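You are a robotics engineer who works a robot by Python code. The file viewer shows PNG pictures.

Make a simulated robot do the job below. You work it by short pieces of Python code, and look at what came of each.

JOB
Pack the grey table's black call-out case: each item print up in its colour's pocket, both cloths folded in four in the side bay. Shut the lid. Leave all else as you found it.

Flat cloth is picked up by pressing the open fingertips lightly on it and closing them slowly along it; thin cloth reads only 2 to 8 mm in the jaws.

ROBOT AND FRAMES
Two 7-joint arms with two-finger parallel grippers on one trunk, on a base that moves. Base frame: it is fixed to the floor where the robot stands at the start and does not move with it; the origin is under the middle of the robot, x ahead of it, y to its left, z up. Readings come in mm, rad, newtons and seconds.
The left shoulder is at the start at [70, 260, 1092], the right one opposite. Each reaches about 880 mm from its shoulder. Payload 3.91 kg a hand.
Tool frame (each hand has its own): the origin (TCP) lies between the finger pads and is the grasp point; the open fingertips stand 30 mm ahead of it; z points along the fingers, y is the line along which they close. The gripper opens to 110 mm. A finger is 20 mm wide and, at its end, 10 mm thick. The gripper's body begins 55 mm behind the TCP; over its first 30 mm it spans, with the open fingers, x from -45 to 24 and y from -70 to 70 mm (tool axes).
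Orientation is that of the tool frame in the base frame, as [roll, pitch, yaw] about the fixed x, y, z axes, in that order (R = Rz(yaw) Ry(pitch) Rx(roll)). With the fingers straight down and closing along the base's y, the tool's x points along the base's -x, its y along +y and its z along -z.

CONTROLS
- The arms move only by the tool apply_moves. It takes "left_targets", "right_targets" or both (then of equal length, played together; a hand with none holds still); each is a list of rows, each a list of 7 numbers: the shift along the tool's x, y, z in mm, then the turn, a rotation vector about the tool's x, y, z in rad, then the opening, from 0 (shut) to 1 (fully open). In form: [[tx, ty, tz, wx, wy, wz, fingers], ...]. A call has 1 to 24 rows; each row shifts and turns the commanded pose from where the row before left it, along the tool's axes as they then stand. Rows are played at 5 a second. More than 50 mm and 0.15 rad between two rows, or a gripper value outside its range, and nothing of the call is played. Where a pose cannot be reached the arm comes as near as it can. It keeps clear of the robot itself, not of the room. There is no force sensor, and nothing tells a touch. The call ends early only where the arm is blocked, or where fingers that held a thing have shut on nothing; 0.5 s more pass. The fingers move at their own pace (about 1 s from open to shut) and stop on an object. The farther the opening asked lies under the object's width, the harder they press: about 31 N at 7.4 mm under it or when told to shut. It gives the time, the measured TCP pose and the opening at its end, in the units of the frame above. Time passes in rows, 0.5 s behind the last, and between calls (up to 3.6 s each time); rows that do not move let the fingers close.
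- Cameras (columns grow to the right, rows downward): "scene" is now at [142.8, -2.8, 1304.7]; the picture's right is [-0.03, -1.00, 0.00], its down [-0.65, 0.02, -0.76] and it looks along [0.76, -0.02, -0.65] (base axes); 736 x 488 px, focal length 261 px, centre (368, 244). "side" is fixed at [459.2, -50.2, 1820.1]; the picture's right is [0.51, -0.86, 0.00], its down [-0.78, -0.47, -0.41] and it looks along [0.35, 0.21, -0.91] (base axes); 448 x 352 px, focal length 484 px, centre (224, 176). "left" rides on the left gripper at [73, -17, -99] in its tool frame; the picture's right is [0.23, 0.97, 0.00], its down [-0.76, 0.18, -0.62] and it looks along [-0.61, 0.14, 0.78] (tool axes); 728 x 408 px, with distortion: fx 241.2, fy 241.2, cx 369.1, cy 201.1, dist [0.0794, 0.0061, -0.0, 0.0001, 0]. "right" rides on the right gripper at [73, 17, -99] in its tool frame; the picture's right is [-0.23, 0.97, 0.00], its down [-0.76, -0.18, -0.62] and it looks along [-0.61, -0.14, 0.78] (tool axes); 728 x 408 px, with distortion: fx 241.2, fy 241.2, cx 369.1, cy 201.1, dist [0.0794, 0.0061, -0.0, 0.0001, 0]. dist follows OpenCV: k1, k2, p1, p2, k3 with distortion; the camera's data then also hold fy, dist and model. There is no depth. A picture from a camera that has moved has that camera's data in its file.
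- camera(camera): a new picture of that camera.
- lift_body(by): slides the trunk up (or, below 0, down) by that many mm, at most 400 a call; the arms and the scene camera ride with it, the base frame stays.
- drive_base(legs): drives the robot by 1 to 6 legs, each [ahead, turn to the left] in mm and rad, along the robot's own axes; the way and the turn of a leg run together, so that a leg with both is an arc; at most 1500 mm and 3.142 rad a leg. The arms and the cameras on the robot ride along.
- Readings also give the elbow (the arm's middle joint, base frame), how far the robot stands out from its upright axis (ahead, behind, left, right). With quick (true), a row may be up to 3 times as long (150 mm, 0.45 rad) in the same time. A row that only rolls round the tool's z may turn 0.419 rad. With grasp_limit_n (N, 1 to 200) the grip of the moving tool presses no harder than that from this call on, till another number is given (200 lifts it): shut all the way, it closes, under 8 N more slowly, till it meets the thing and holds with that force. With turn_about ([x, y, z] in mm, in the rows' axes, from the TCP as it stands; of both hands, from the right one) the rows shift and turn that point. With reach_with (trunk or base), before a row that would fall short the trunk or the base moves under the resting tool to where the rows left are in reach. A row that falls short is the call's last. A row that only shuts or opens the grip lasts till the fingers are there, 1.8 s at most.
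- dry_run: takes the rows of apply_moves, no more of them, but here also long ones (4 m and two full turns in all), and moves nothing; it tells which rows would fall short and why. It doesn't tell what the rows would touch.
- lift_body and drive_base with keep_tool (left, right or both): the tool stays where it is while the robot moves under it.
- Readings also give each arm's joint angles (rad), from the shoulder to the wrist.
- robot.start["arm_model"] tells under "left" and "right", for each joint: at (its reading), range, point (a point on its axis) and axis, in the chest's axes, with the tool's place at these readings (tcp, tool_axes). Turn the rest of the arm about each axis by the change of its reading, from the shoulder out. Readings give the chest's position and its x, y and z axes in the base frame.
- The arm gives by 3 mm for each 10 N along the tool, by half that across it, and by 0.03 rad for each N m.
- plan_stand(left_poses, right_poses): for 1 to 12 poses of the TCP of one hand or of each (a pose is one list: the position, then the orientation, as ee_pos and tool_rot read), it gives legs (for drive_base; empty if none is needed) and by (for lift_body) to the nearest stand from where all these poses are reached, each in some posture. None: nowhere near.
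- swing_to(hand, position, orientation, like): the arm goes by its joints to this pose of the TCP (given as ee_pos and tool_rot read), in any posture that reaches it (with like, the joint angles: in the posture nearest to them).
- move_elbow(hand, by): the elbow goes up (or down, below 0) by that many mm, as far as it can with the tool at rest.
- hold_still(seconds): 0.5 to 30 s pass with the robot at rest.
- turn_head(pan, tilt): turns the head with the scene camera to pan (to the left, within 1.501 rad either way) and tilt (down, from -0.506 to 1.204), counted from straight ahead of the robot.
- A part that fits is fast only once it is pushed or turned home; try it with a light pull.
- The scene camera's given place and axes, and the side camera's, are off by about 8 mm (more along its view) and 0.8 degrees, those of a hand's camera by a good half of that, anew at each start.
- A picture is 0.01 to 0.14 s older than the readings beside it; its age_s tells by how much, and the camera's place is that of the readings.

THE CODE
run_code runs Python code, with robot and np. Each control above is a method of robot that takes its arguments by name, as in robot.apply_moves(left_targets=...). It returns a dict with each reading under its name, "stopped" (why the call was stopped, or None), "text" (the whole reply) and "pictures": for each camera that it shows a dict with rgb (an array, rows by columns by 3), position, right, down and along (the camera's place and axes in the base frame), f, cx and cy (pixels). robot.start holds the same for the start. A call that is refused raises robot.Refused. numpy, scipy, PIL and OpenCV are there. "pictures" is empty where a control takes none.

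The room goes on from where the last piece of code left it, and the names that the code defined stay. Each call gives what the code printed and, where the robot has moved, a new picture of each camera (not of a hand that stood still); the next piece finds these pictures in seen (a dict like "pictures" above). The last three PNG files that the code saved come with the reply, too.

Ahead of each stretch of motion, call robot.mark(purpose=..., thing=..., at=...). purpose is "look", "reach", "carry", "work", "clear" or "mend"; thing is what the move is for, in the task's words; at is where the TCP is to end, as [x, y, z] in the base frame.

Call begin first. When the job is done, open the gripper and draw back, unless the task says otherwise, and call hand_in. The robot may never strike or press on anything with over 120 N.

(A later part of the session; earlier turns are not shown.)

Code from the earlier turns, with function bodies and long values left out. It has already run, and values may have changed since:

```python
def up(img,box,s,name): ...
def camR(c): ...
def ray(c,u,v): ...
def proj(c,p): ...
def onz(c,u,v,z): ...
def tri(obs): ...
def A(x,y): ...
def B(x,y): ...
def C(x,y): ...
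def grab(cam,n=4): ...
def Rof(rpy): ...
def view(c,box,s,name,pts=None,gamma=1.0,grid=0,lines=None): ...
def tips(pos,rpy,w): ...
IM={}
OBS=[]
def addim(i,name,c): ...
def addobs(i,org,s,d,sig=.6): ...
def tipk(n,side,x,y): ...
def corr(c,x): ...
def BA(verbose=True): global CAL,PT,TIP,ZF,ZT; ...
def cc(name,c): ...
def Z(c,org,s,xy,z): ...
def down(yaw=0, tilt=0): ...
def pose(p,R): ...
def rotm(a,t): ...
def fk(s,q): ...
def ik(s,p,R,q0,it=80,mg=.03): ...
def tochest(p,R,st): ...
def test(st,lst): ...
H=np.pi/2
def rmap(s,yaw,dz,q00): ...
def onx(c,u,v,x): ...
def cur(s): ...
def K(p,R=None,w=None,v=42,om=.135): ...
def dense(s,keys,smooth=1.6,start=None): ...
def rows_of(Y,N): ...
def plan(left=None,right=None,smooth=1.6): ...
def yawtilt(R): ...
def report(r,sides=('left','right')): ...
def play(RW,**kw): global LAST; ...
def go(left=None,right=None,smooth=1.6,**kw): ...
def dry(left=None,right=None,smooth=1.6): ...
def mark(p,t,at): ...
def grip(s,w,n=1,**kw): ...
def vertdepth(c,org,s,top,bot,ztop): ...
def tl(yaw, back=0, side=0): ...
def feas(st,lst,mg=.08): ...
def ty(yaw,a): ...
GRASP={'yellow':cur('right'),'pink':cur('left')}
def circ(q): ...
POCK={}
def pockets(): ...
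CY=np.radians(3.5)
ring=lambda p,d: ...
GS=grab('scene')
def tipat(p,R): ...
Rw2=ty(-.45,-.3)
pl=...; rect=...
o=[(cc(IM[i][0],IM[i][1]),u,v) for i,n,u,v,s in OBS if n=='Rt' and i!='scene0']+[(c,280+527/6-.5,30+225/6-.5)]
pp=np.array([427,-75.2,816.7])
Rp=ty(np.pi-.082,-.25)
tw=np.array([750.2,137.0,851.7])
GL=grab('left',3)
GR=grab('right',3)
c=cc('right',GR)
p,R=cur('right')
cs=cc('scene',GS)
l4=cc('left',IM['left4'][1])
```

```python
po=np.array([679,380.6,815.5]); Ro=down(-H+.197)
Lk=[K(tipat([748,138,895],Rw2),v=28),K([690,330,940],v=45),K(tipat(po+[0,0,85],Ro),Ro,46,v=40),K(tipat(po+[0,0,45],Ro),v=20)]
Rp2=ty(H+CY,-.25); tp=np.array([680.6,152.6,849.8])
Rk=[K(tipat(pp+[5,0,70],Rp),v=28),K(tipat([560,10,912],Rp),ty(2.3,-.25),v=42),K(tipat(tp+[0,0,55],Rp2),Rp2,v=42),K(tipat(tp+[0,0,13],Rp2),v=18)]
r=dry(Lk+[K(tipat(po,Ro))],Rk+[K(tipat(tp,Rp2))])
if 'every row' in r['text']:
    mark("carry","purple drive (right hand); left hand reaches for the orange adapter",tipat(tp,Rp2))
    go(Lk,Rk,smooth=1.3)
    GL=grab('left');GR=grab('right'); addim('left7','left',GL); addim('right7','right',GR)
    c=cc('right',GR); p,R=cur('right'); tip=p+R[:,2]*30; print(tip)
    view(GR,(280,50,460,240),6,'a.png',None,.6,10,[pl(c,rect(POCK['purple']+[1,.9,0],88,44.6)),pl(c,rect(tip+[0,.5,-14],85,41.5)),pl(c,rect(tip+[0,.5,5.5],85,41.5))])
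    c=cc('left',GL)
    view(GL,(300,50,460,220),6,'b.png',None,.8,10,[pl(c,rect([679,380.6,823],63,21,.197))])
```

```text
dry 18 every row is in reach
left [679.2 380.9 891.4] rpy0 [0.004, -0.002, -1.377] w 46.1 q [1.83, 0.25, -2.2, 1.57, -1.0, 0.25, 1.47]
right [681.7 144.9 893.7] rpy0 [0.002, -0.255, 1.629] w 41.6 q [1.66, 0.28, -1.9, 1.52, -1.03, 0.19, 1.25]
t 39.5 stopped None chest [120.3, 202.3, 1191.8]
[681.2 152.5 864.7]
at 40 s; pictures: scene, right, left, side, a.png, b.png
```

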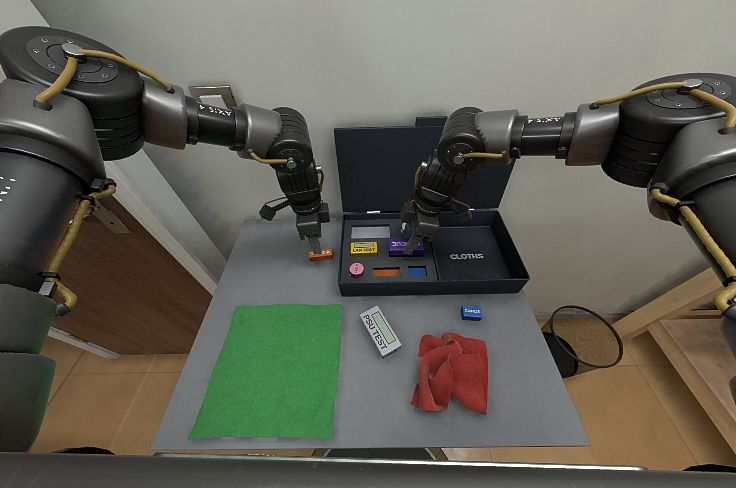

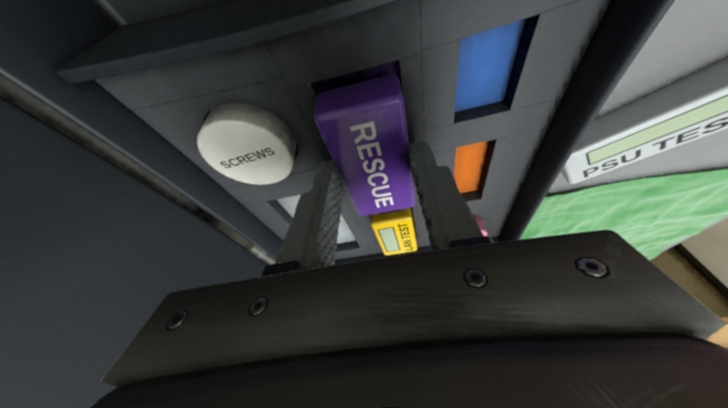

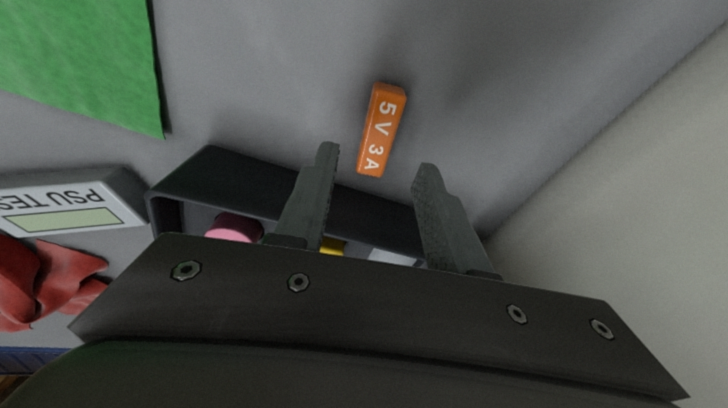

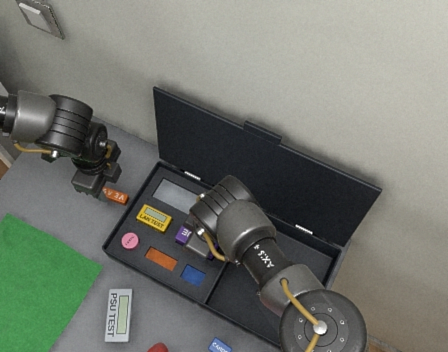

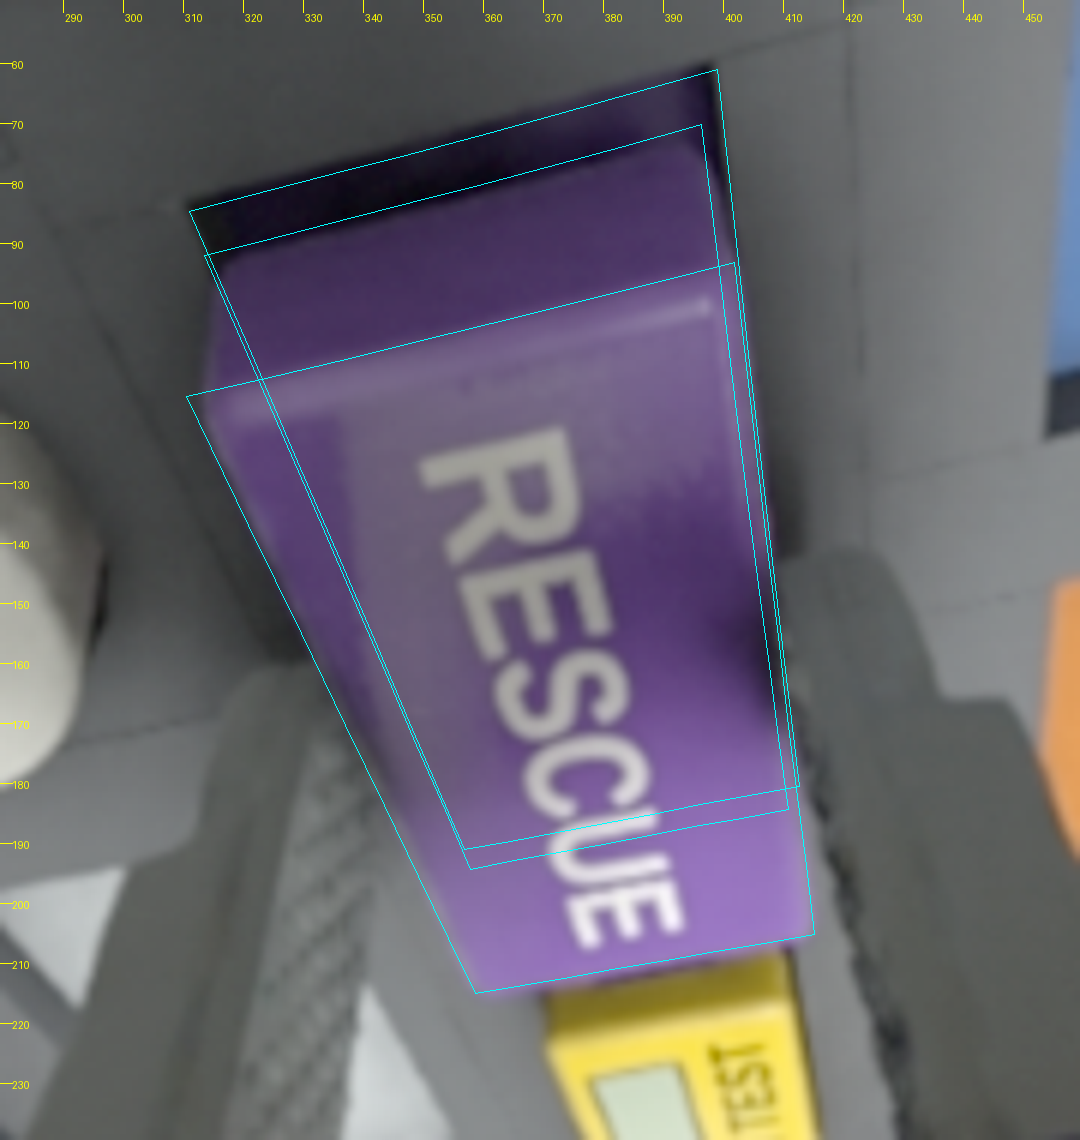

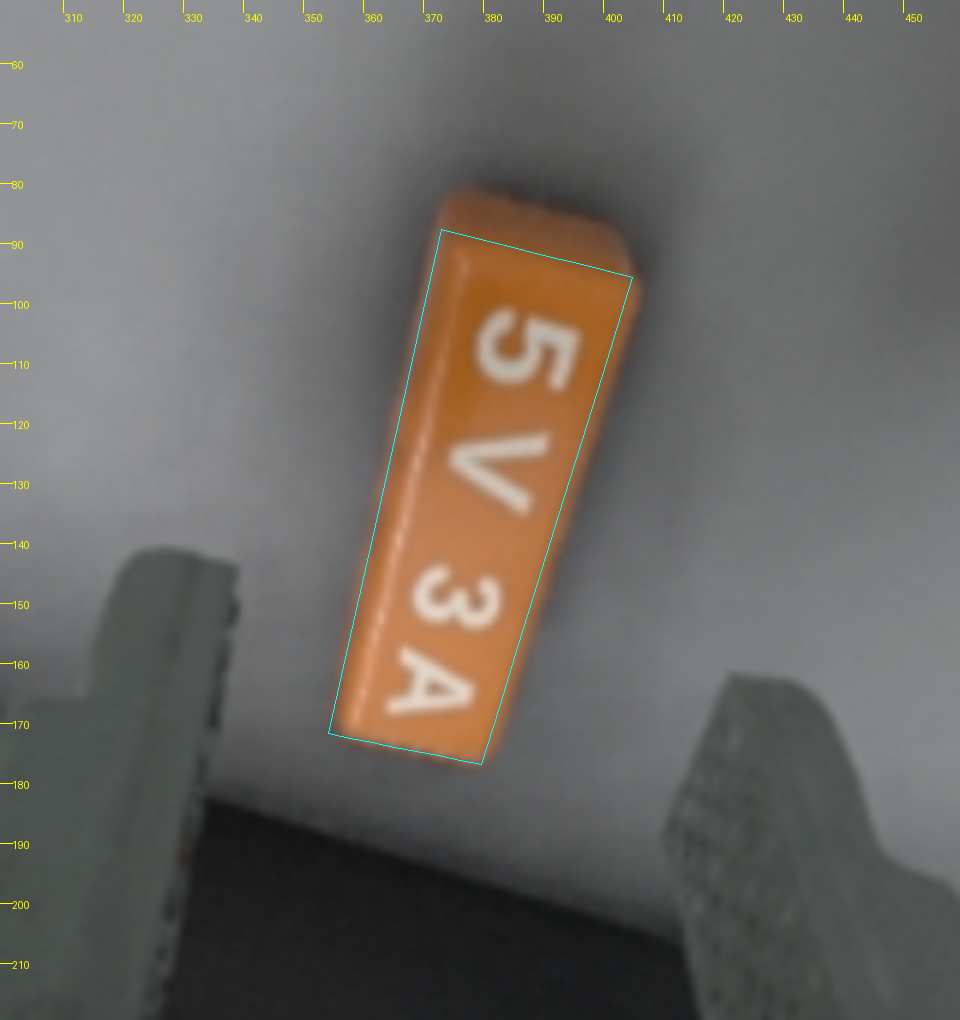

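```python
po=np.array([679.6,380.5,815.3]); tp=np.array([680.9,151.7,849.7])
mark("carry","purple drive (right hand); left hand reaches the orange adapter",tipat(tp,Rp2))
go([K(tipat(po,Ro),Ro,v=16)],[K(tipat(tp+[0,0,11],Rp2),Rp2,v=4),K(tipat(tp,Rp2),v=5)],smooth=1.0)
GL=grab('left',3);GR=grab('right',3)
c=cc('right',GR); p,R=cur('right'); tip=p+R[:,2]*30; print(tip)
view(GR,(280,50,460,240),5,'a.png',None,.6,10,[pl(c,rect([680.8,152.5,ZF],88,44.6))])
c=cc('left',GL)
view(GL,(300,80,460,240),6,'b.png',None,.8,10,[pl(c,rect([679.6,380.5,823],63,21,.197))])
```

```text
left [679.3 380.9 845.2] rpy0 [0.002, -0.002, -1.377] w 46.1 q [1.72, 0.25, -2.18, 1.51, -1.0, 0.18, 1.43]
right [681.1 144.  879.1] rpy0 [0.002, -0.253, 1.629] w 41.6 q [1.65, 0.27, -1.93, 1.52, -1.0, 0.18, 1.25]
t 41.1 stopped None chest [120.3, 202.5, 1192.0]
[680.6 151.5 850.1]
at 41 s; pictures: scene, right, left, side, a.png, b.png
```

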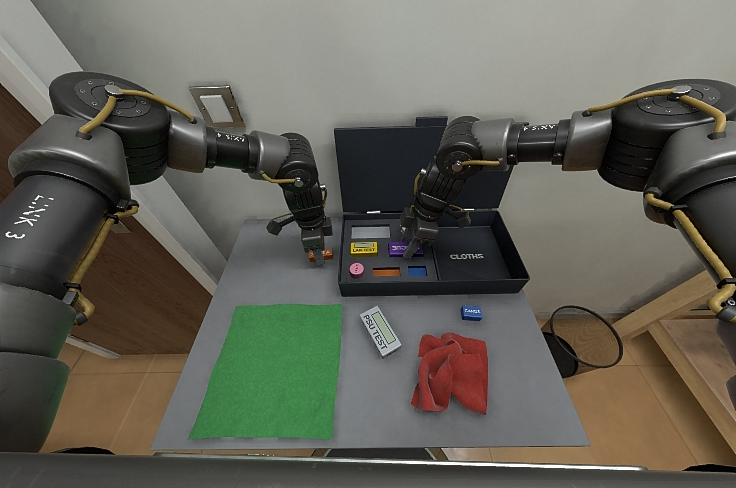

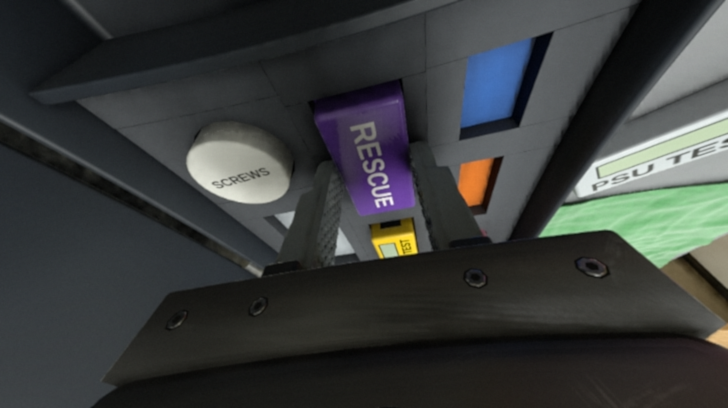

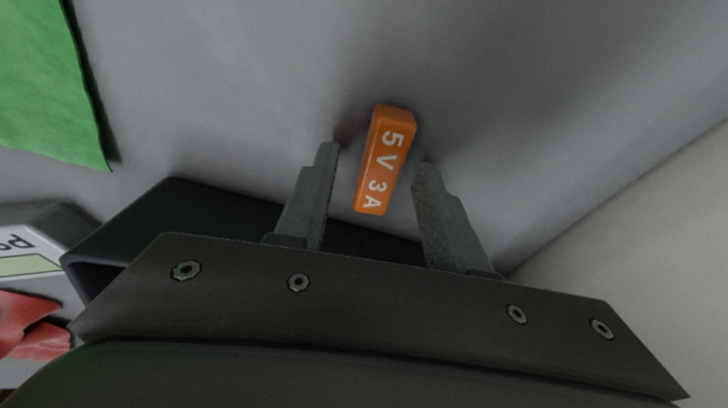

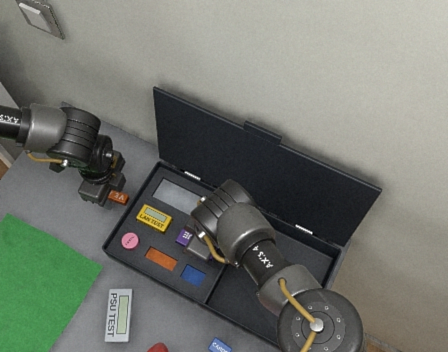

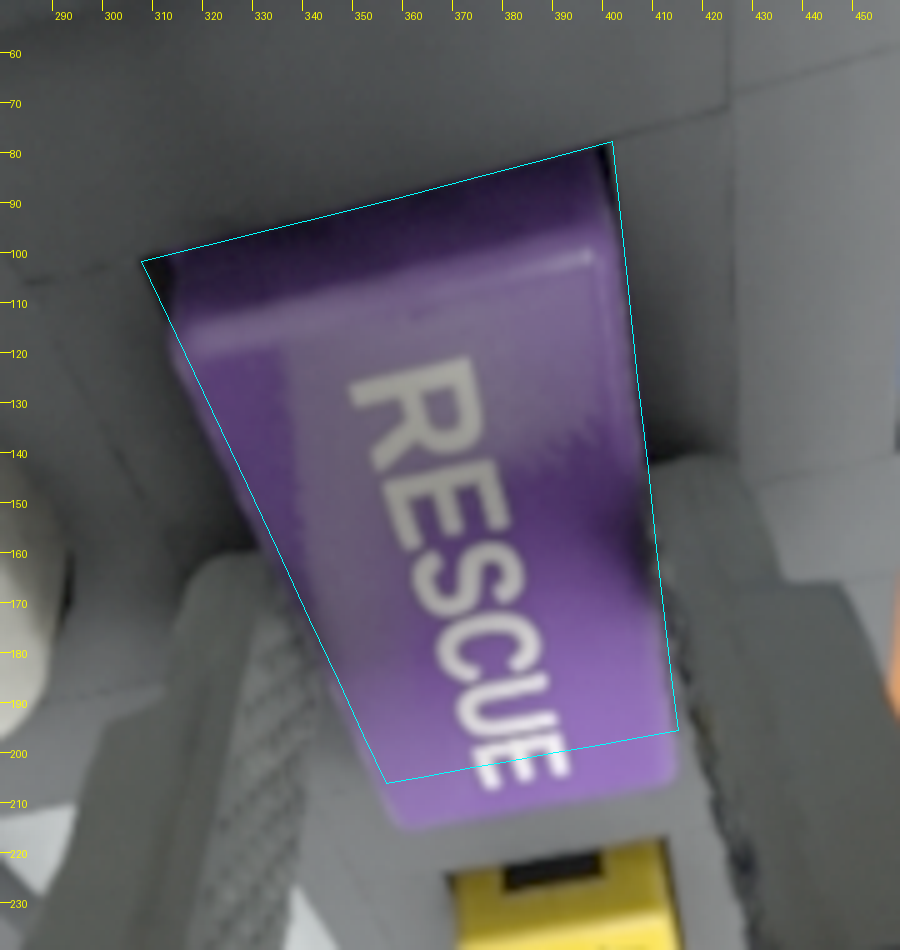

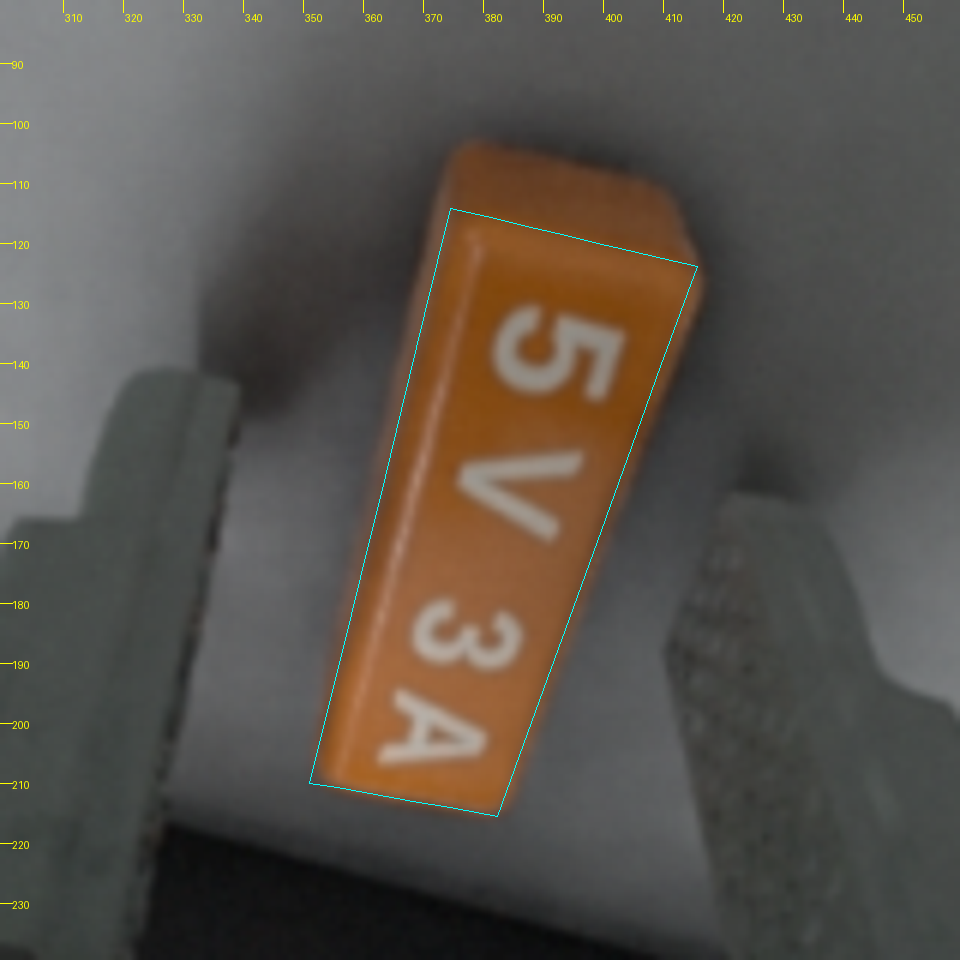

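```python
mark("clear","purple drive (right hand); left hand grips the orange adapter",[670,130,935])
play({'left':[[0,0,0,0,0,0,13/110]],'right':[[0,0,0,0,0,0,50/110]]},grasp_limit_n=12)
GRASP['orange']=cur('left'); HL=grab('left',3)
pb=np.array([521.5,5.5,815.5]); Rb=down(H-.035)
Rk=[K(tipat(tp+[0,-4,52],Rp2),v=28),K([560,35,932],Rb,48,v=42),K(tipat(pb+[0,0,80],Rb),v=30),K(tipat(pb+[0,0,45],Rb),v=20)]
Ro2=down(-H+CY); to=np.array([611.6,201.6,848.0])
Lk=[K([679.3,380.9,925],v=30),K([640,270,932],Ro2,v=42),K(tipat(to+[0,0,45],Ro2),v=36),K(tipat(to+[0,0,13],Ro2),v=18)]
r=dry(Lk+[K(tipat(to,Ro2))],Rk+[K(tipat(pb,Rb))])
if 'every row' in r['text']:
    mark("carry","orange adapter (left hand); right hand reaches for the blue card box",tipat(to,Ro2))
    go(Lk,Rk,smooth=1.3)
    GL=grab('left');GR=grab('right'); addim('left8','left',GL); addim('right8','right',GR)
    c=cc('left',GL); p,R=cur('left'); tip=p+R[:,2]*30; print(tip)
    view(GL,(300,70,460,230),6,'a.png',None,.6,10,[pl(c,rect(POCK['orange'],66.8,24.5)),pl(c,rect(tip+[0,-.3,-12.2],63,21.5)),pl(c,rect(tip+[0,-.3,7.8],63,21.5))])
    c=cc('right',GR)
    view(GR,(300,60,460,210),6,'b.png',None,.8,10,[pl(c,rect([521.5,5.5,826],41,27,-.035))])
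```

```text
left [679.2 380.8 845.2] rpy0 [0.002, 0.004, -1.377] w 21.4 q [1.72, 0.24, -2.18, 1.5, -1.01, 0.18, 1.43]
right [681.2 144.  878.9] rpy0 [0.004, -0.253, 1.629] w 50.6 q [1.65, 0.27, -1.93, 1.52, -1.0, 0.18, 1.25]
t 42.8 stopped None chest [120.4, 202.4, 1192.0]
dry 12 every row is in reach
left [612.6 200.8 891.3] rpy0 [0.0, 0.0, -1.508] w 21.2 q [1.77, -0.1, -2.03, 1.54, -1.1, 0.22, 1.68]
right [522.1   4.5 889.8] rpy0 [-0.002, 0.002, 1.536] w 47.5 q [1.74, 0.53, -1.98, 2.28, -1.23, -0.1, 1.76]
t 45.5 stopped None chest [120.1, 202.1, 1191.7]
[612.6 200.8 861.3]
at 46 s; pictures: scene, right, left, side, a.png, b.png
```

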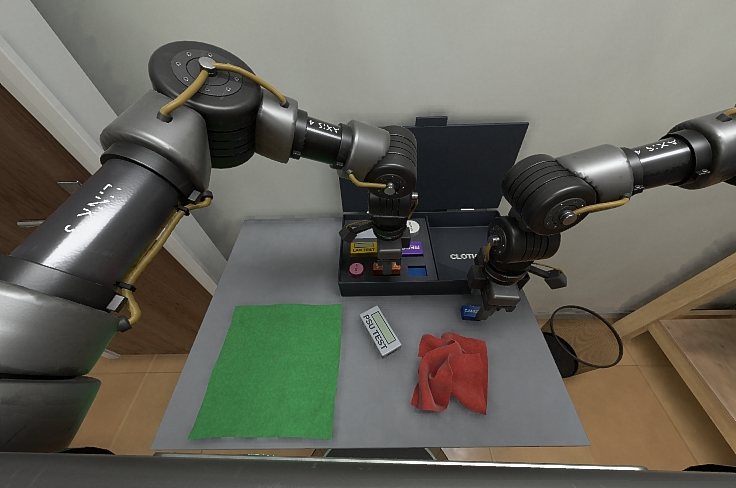

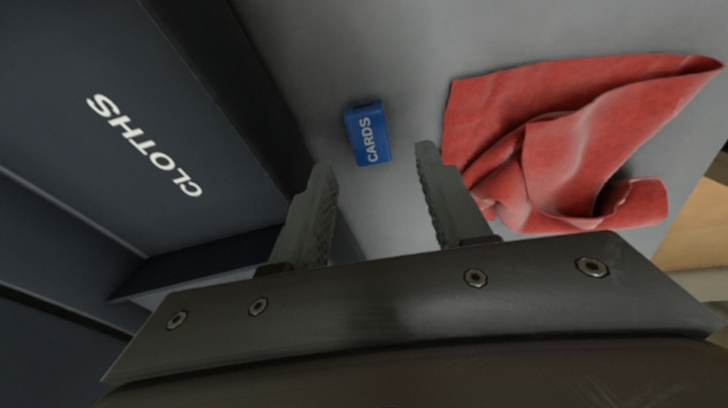

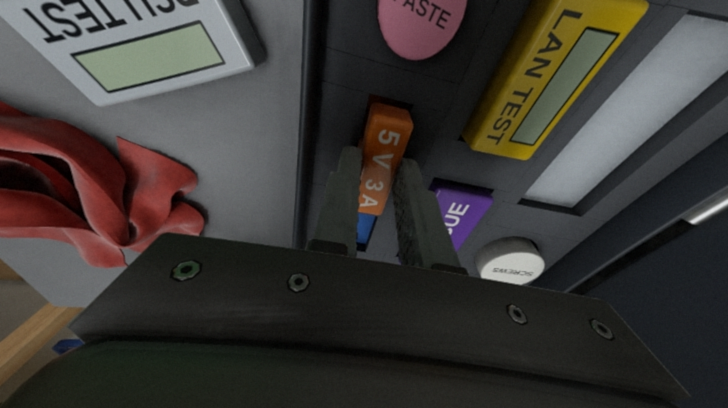

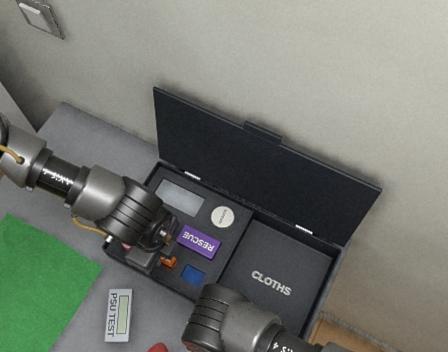

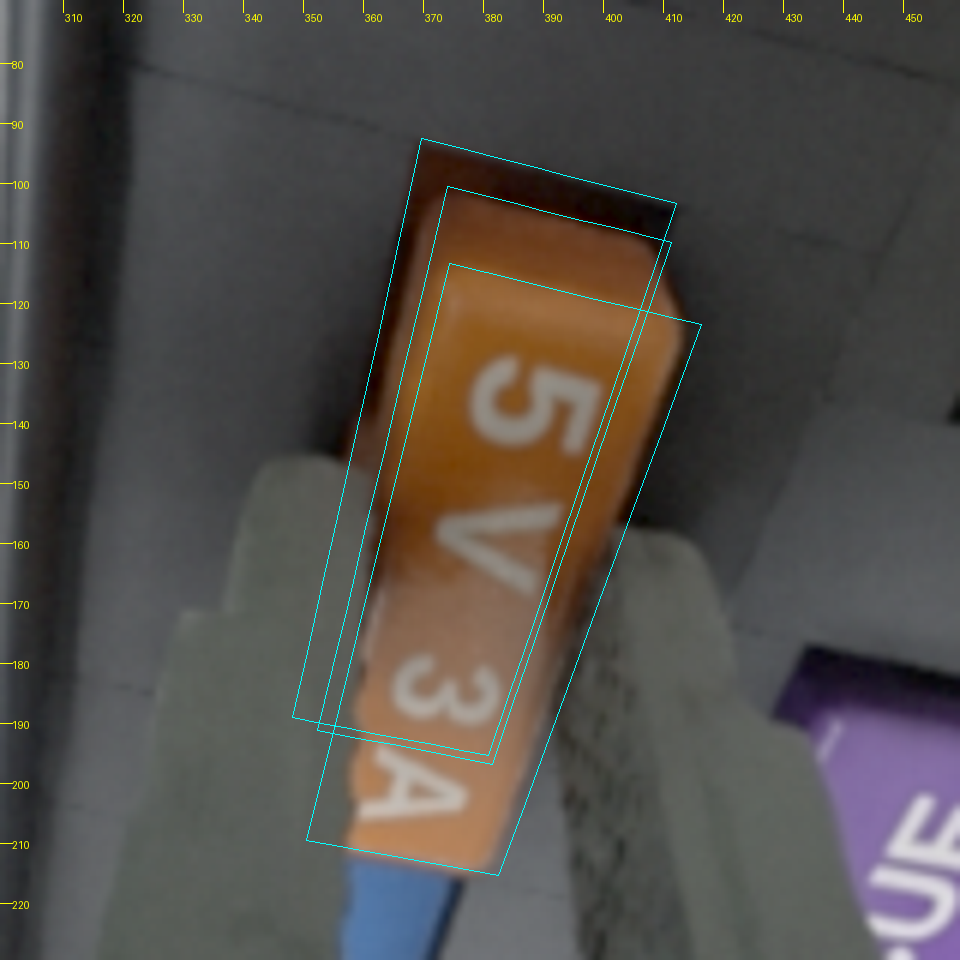

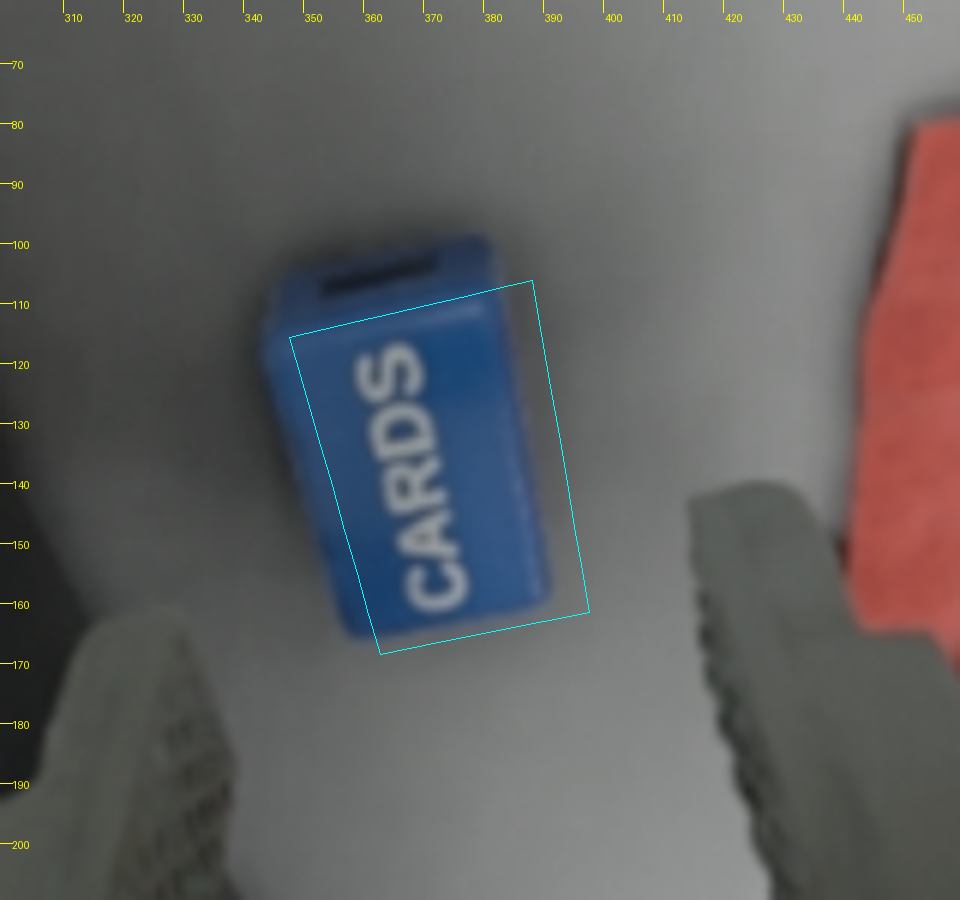

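```python
c=cc('right',GR)
for z in (823,825):
    q=np.array([Z(c,(300,60),6,x,z) for x in [(260,335),(500,280),(553,602),(348,645)]]); print(z,q,q.mean(0),np.degrees(np.arctan2(-(q[2]+q[3]-q[0]-q[1])[0],(q[2]+q[3]-q[0]-q[1])[1])))
print(Z(c,(300,60),6,(380,250),804))
pb=np.array([*q.mean(0)[:2]+[0,.5],815.3]); to=np.array([612.4,201.7,848.0])
mark("carry","orange adapter (left hand); right hand reaches the blue card box",tipat(to,Ro2))
go([K(tipat(to+[0,0,11],Ro2),Ro2,v=3),K(tipat(to,Ro2),v=5)],[K(tipat(pb+[0,0,25],Rb),Rb,v=16),K(tipat(pb,Rb),Rb,v=16)],smooth=1.0)
GL=grab('left',3);GR=grab('right',3)
c=cc('left',GL); p,R=cur('left'); print(p+R[:,2]*30)
view(GL,(300,70,460,230),5,'a.png',None,.6,10,[pl(c,rect(POCK['orange'],66.8,24.5))])
c=cc('right',GR)
view(GR,(300,80,460,230),6,'b.png',None,.8,10,[pl(c,rect([*pb[:2],824],41,27,-.035))])
```

```text
823 [[537.9 -15.6 823. ]
 [510.8 -14.5 823. ]
 [513.   25.5 823. ]
 [539.9  24.8 823. ]] [525.4   5.1 823. ] -3.0092652331616057
825 [[537.5 -16.3 825. ]
 [510.7 -15.1 825. ]
 [512.9  24.4 825. ]
 [539.5  23.7 825. ]] [525.2   4.2 825. ] -3.0092652331616665
[524.5 -15.5 804. ]
left [612.7 201.5 878.3] rpy0 [-0.002, 0.0, -1.51] w 21.2 q [1.75, -0.1, -2.04, 1.53, -1.09, 0.2, 1.67]
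right [525.4   5.3 845. ] rpy0 [-0.002, 0.002, 1.536] w 47.5 q [1.63, 0.52, -2.01, 2.2, -1.2, -0.2, 1.7]
t 46.8 stopped None chest [120.3, 202.2, 1191.7]
[612.7 201.5 848.3]
at 47 s; pictures: scene, right, left, side, a.png, b.png
```

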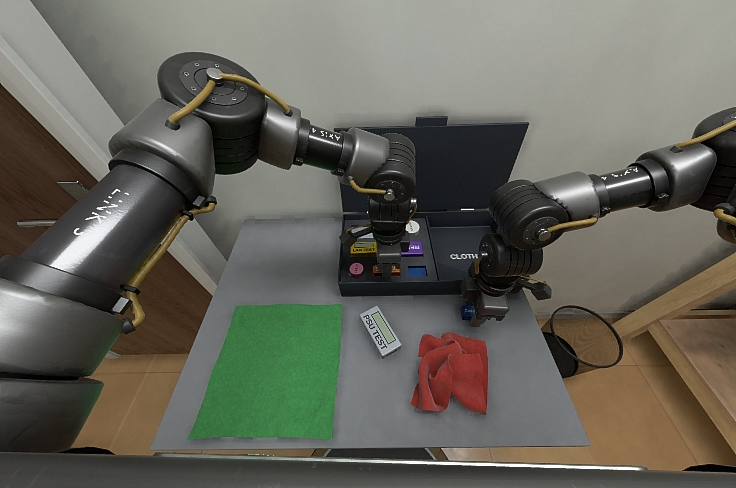

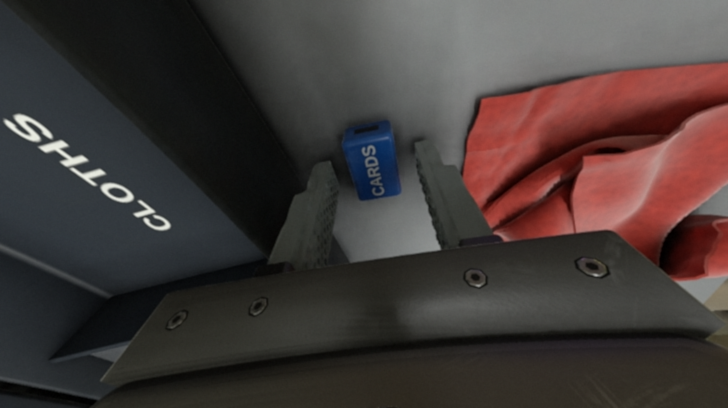

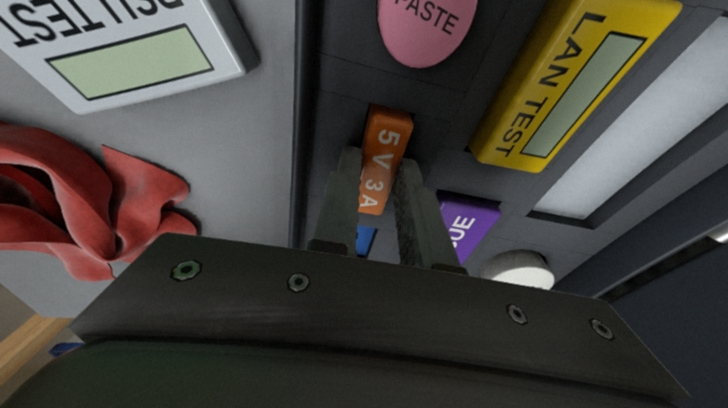

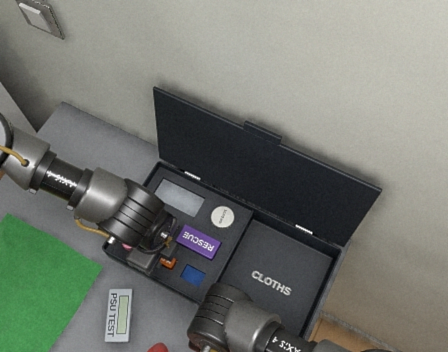

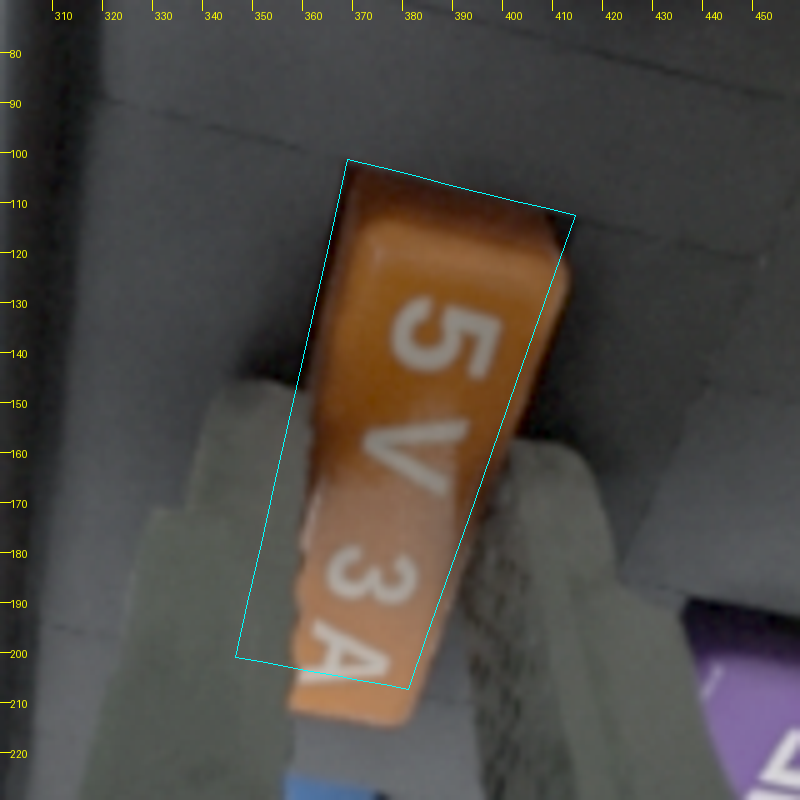

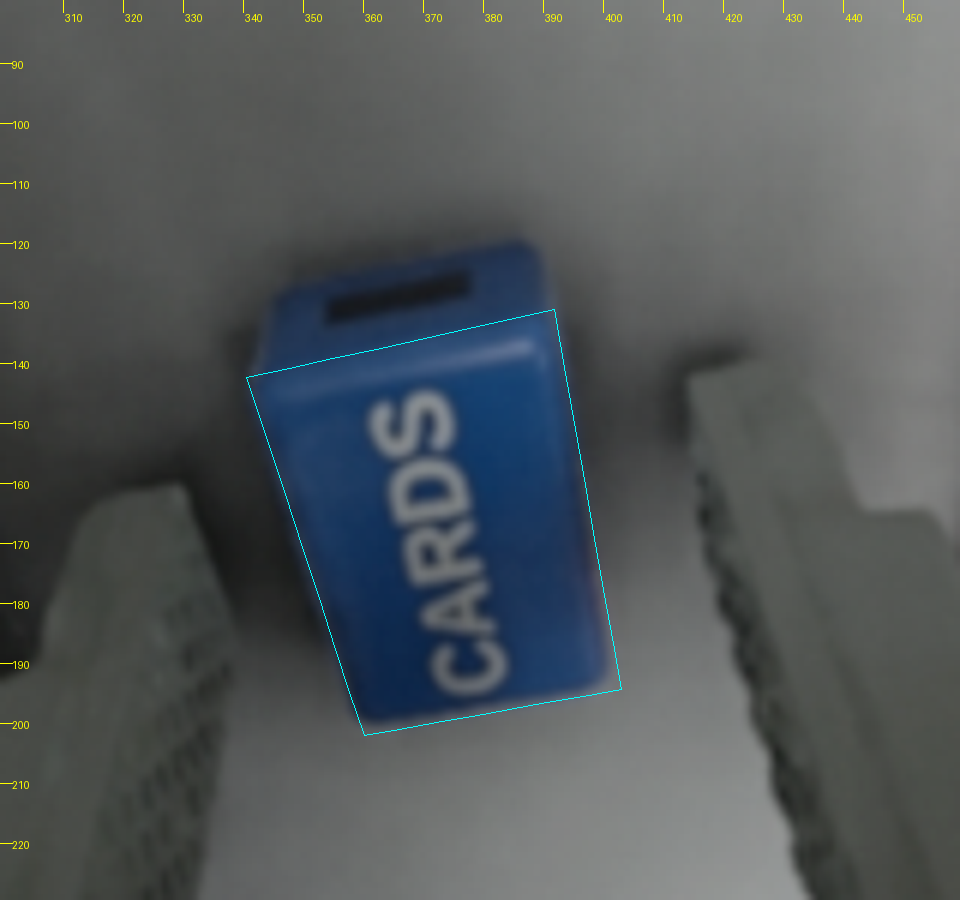

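```python
mark("clear","orange adapter (left hand); right hand grips the blue card box",[612.7,201.5,925])
play({'left':[[0,0,0,0,0,0,30/110]],'right':[[0,0,0,0,0,0,15/110]]},grasp_limit_n=12)
GRASP['blue']=cur('right'); HR=grab('right',3)
q=np.array([PT['psu%d'%i] for i in (1,2,3,4)]); d=q[0]+q[1]-q[2]-q[3]; print(q,q.mean(0),np.degrees(np.arctan2(d[1],d[0])),PT['lcdA'],PT['hL'],PT['lidTL'])
pg=np.array([*q.mean(0)[:2],815.3]); Rg=down(np.arctan2(d[1],d[0])-np.pi)
Lk=[K([612.7,201.5,925],v=30),K([520,235,932],down(-2.1),60,v=42),K(tipat(pg+[0,0,80],Rg),Rg,70,v=30),K(tipat(pg+[0,0,45],Rg),v=20)]
Rb2=down(H+CY); tb=np.array([616.3,126.0,848.0])
Rk=[K([525.4,5.3,925],v=30),K([570,50,932],Rb2,v=25),K(tipat(tb+[0,0,48],Rb2),v=25),K(tipat(tb+[0,0,13],Rb2),v=18)]
r=dry(Lk+[K(tipat(pg,Rg))],Rk+[K(tipat(tb,Rb2))])
if 'every row' in r['text']:
    mark("carry","blue card box (right hand); left hand reaches for the grey PSU tester",tipat(tb,Rb2))
    go(Lk,Rk,smooth=1.3)
    GL=grab('left');GR=grab('right'); addim('left9','left',GL); addim('right9','right',GR)
    c=cc('right',GR); p,R=cur('right'); tip=p+R[:,2]*30; print(tip)
    view(GR,(300,80,460,230),6,'a.png',None,.6,10,[pl(c,rect(POCK['blue'],44.3,30.7)),pl(c,rect(tip+[0,-.5,-12],41,27.3))])
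    c=cc('left',GL)
    view(GL,(290,20,480,230),5,'b.png',None,.8,10,[pl(c,rect([*pg[:2],824],104,47,np.arctan2(d[1],d[0])-H))])
```

```text
left [612.9 202.1 878.1] rpy0 [-0.002, 0.0, -1.51] w 30.2 q [1.75, -0.1, -2.04, 1.53, -1.09, 0.2, 1.67]
right [524.9   4.9 844.6] rpy0 [-0.002, 0.002, 1.536] w 27.4 q [1.63, 0.52, -2.01, 2.2, -1.2, -0.2, 1.7]
t 48.5 stopped None chest [120.4, 202.3, 1191.7]
[[506.6 261.3 824.2]
 [530.7 221.1 825.5]
 [441.9 166.4 825.5]
 [417.8 206.8 823.5]] [474.2 213.9 824.7] 31.59298801511333 [516.2 218.7 825.1] [793.6 239.2 872.9] [ 825.9  326.3 1096.3]
dry 14 every row is in reach
left [473.8 213.9 890.3] rpy0 [0.002, -0.003, -2.592] w 68.2 q [1.84, -0.12, -2.02, 2.08, -1.02, 0.01, 1.09]
right [616.2 126.6 891.2] rpy0 [-0.004, -0.005, 1.637] w 27.4 q [1.75, 0.19, -1.99, 1.77, -1.16, 0.1, 1.52]
t 51.6 stopped None chest [120.3, 202.4, 1191.5]
[616.3 126.8 861.2]
at 52 s; pictures: scene, right, left, side, a.png, b.png
```

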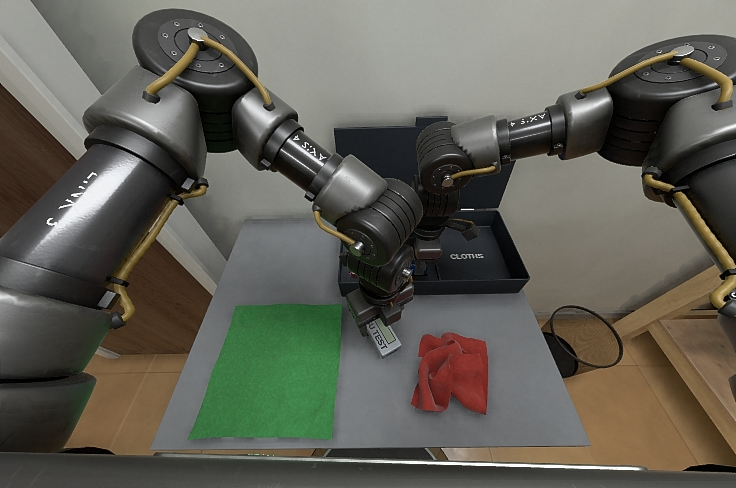

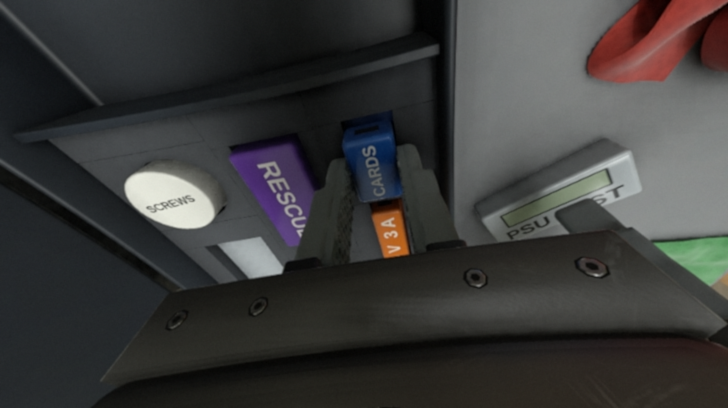

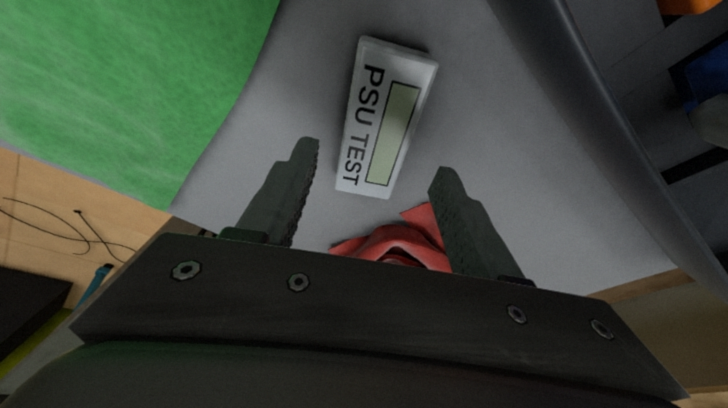

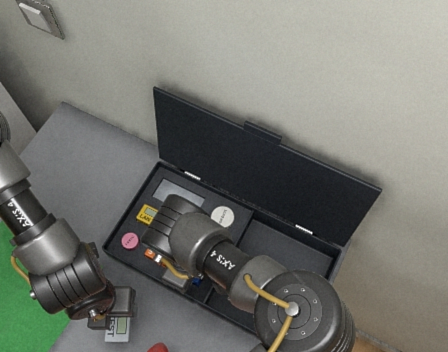

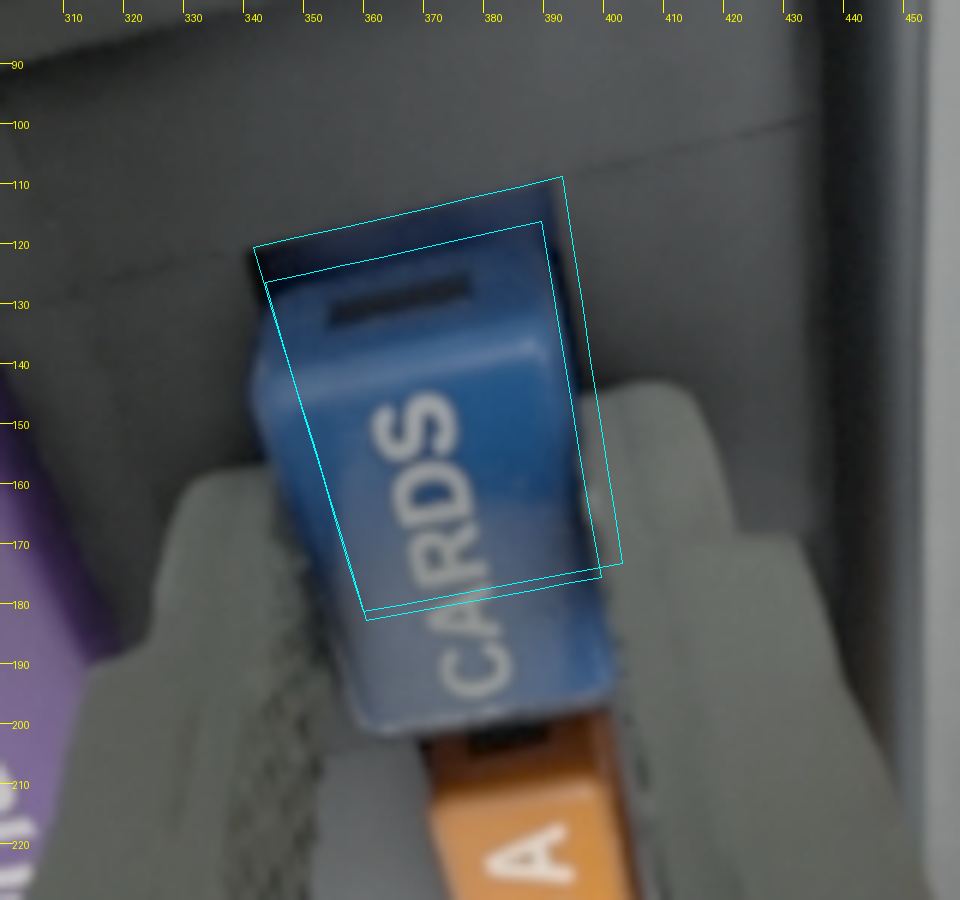

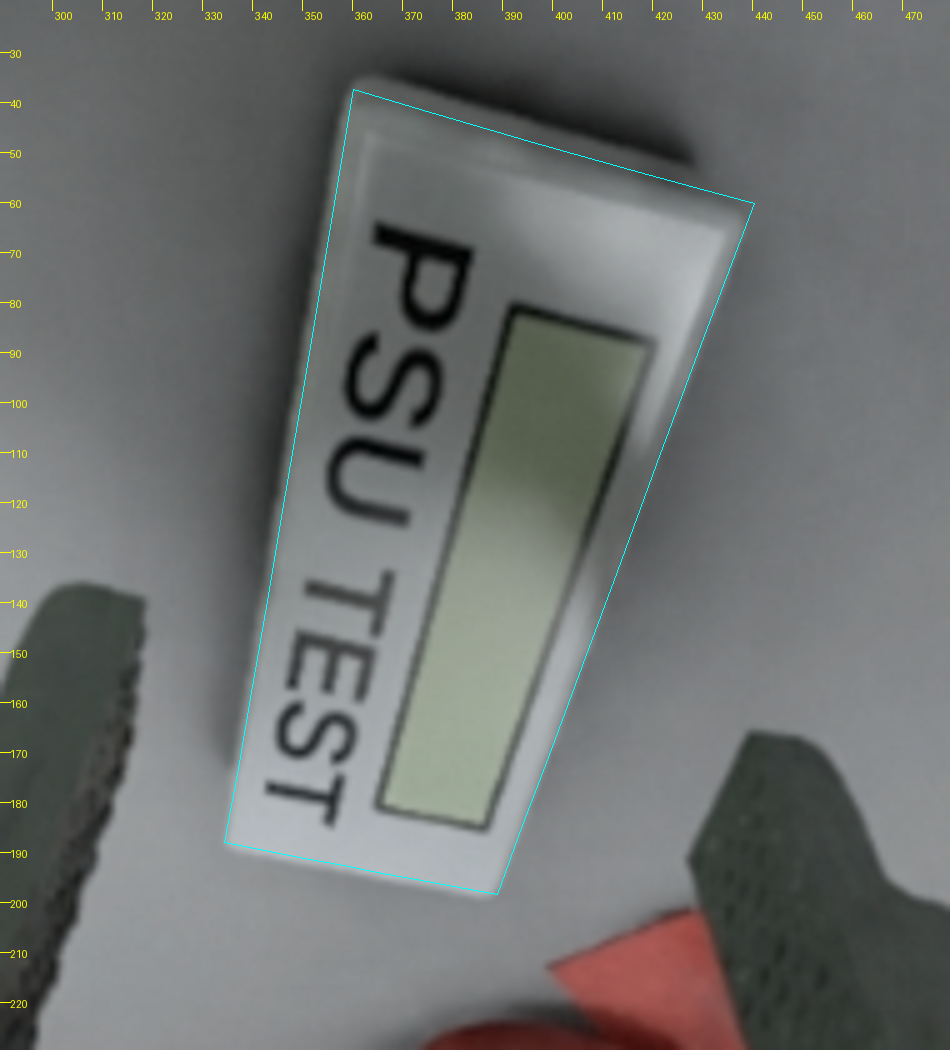

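```python
pg=np.array([473.2,213.3,815.5]); tb=np.array([616.1,125.9,847.8])
mark("carry","blue card box (right hand); left hand reaches the grey PSU tester",tipat(tb,Rb2))
go([K(tipat(pg,Rg),Rg,v=16)],[K(tipat(tb+[0,0,11],Rb2),Rb2,v=3),K(tipat(tb,Rb2),v=5)],smooth=1.0)
GL=grab('left',3);GR=grab('right',3)
c=cc('right',GR); p,R=cur('right'); print(p+R[:,2]*30)
view(GR,(300,80,460,230),5,'a.png',None,.6,10,[pl(c,rect([615.9,125.7,ZF],44.3,30.7))])
c=cc('left',GL)
view(GL,(290,40,480,250),5,'b.png',None,.8,10,[pl(c,rect([*pg[:2],824],104,47,np.arctan2(d[1],d[0])-H))])
```

```text
left [473.3 213.8 845. ] rpy0 [0.002, -0.002, -2.59] w 68.2 q [1.74, -0.14, -2.09, 2.02, -1.0, -0.07, 1.05]
right [616.2 125.3 877.8] rpy0 [-0.002, 0.003, 1.629] w 27.4 q [1.75, 0.18, -2.03, 1.76, -1.13, 0.09, 1.53]
t 53.0 stopped None chest [120.4, 202.4, 1189.6]
[616.3 125.2 847.8]
at 53 s; pictures: scene, right, left, side, a.png, b.png
```

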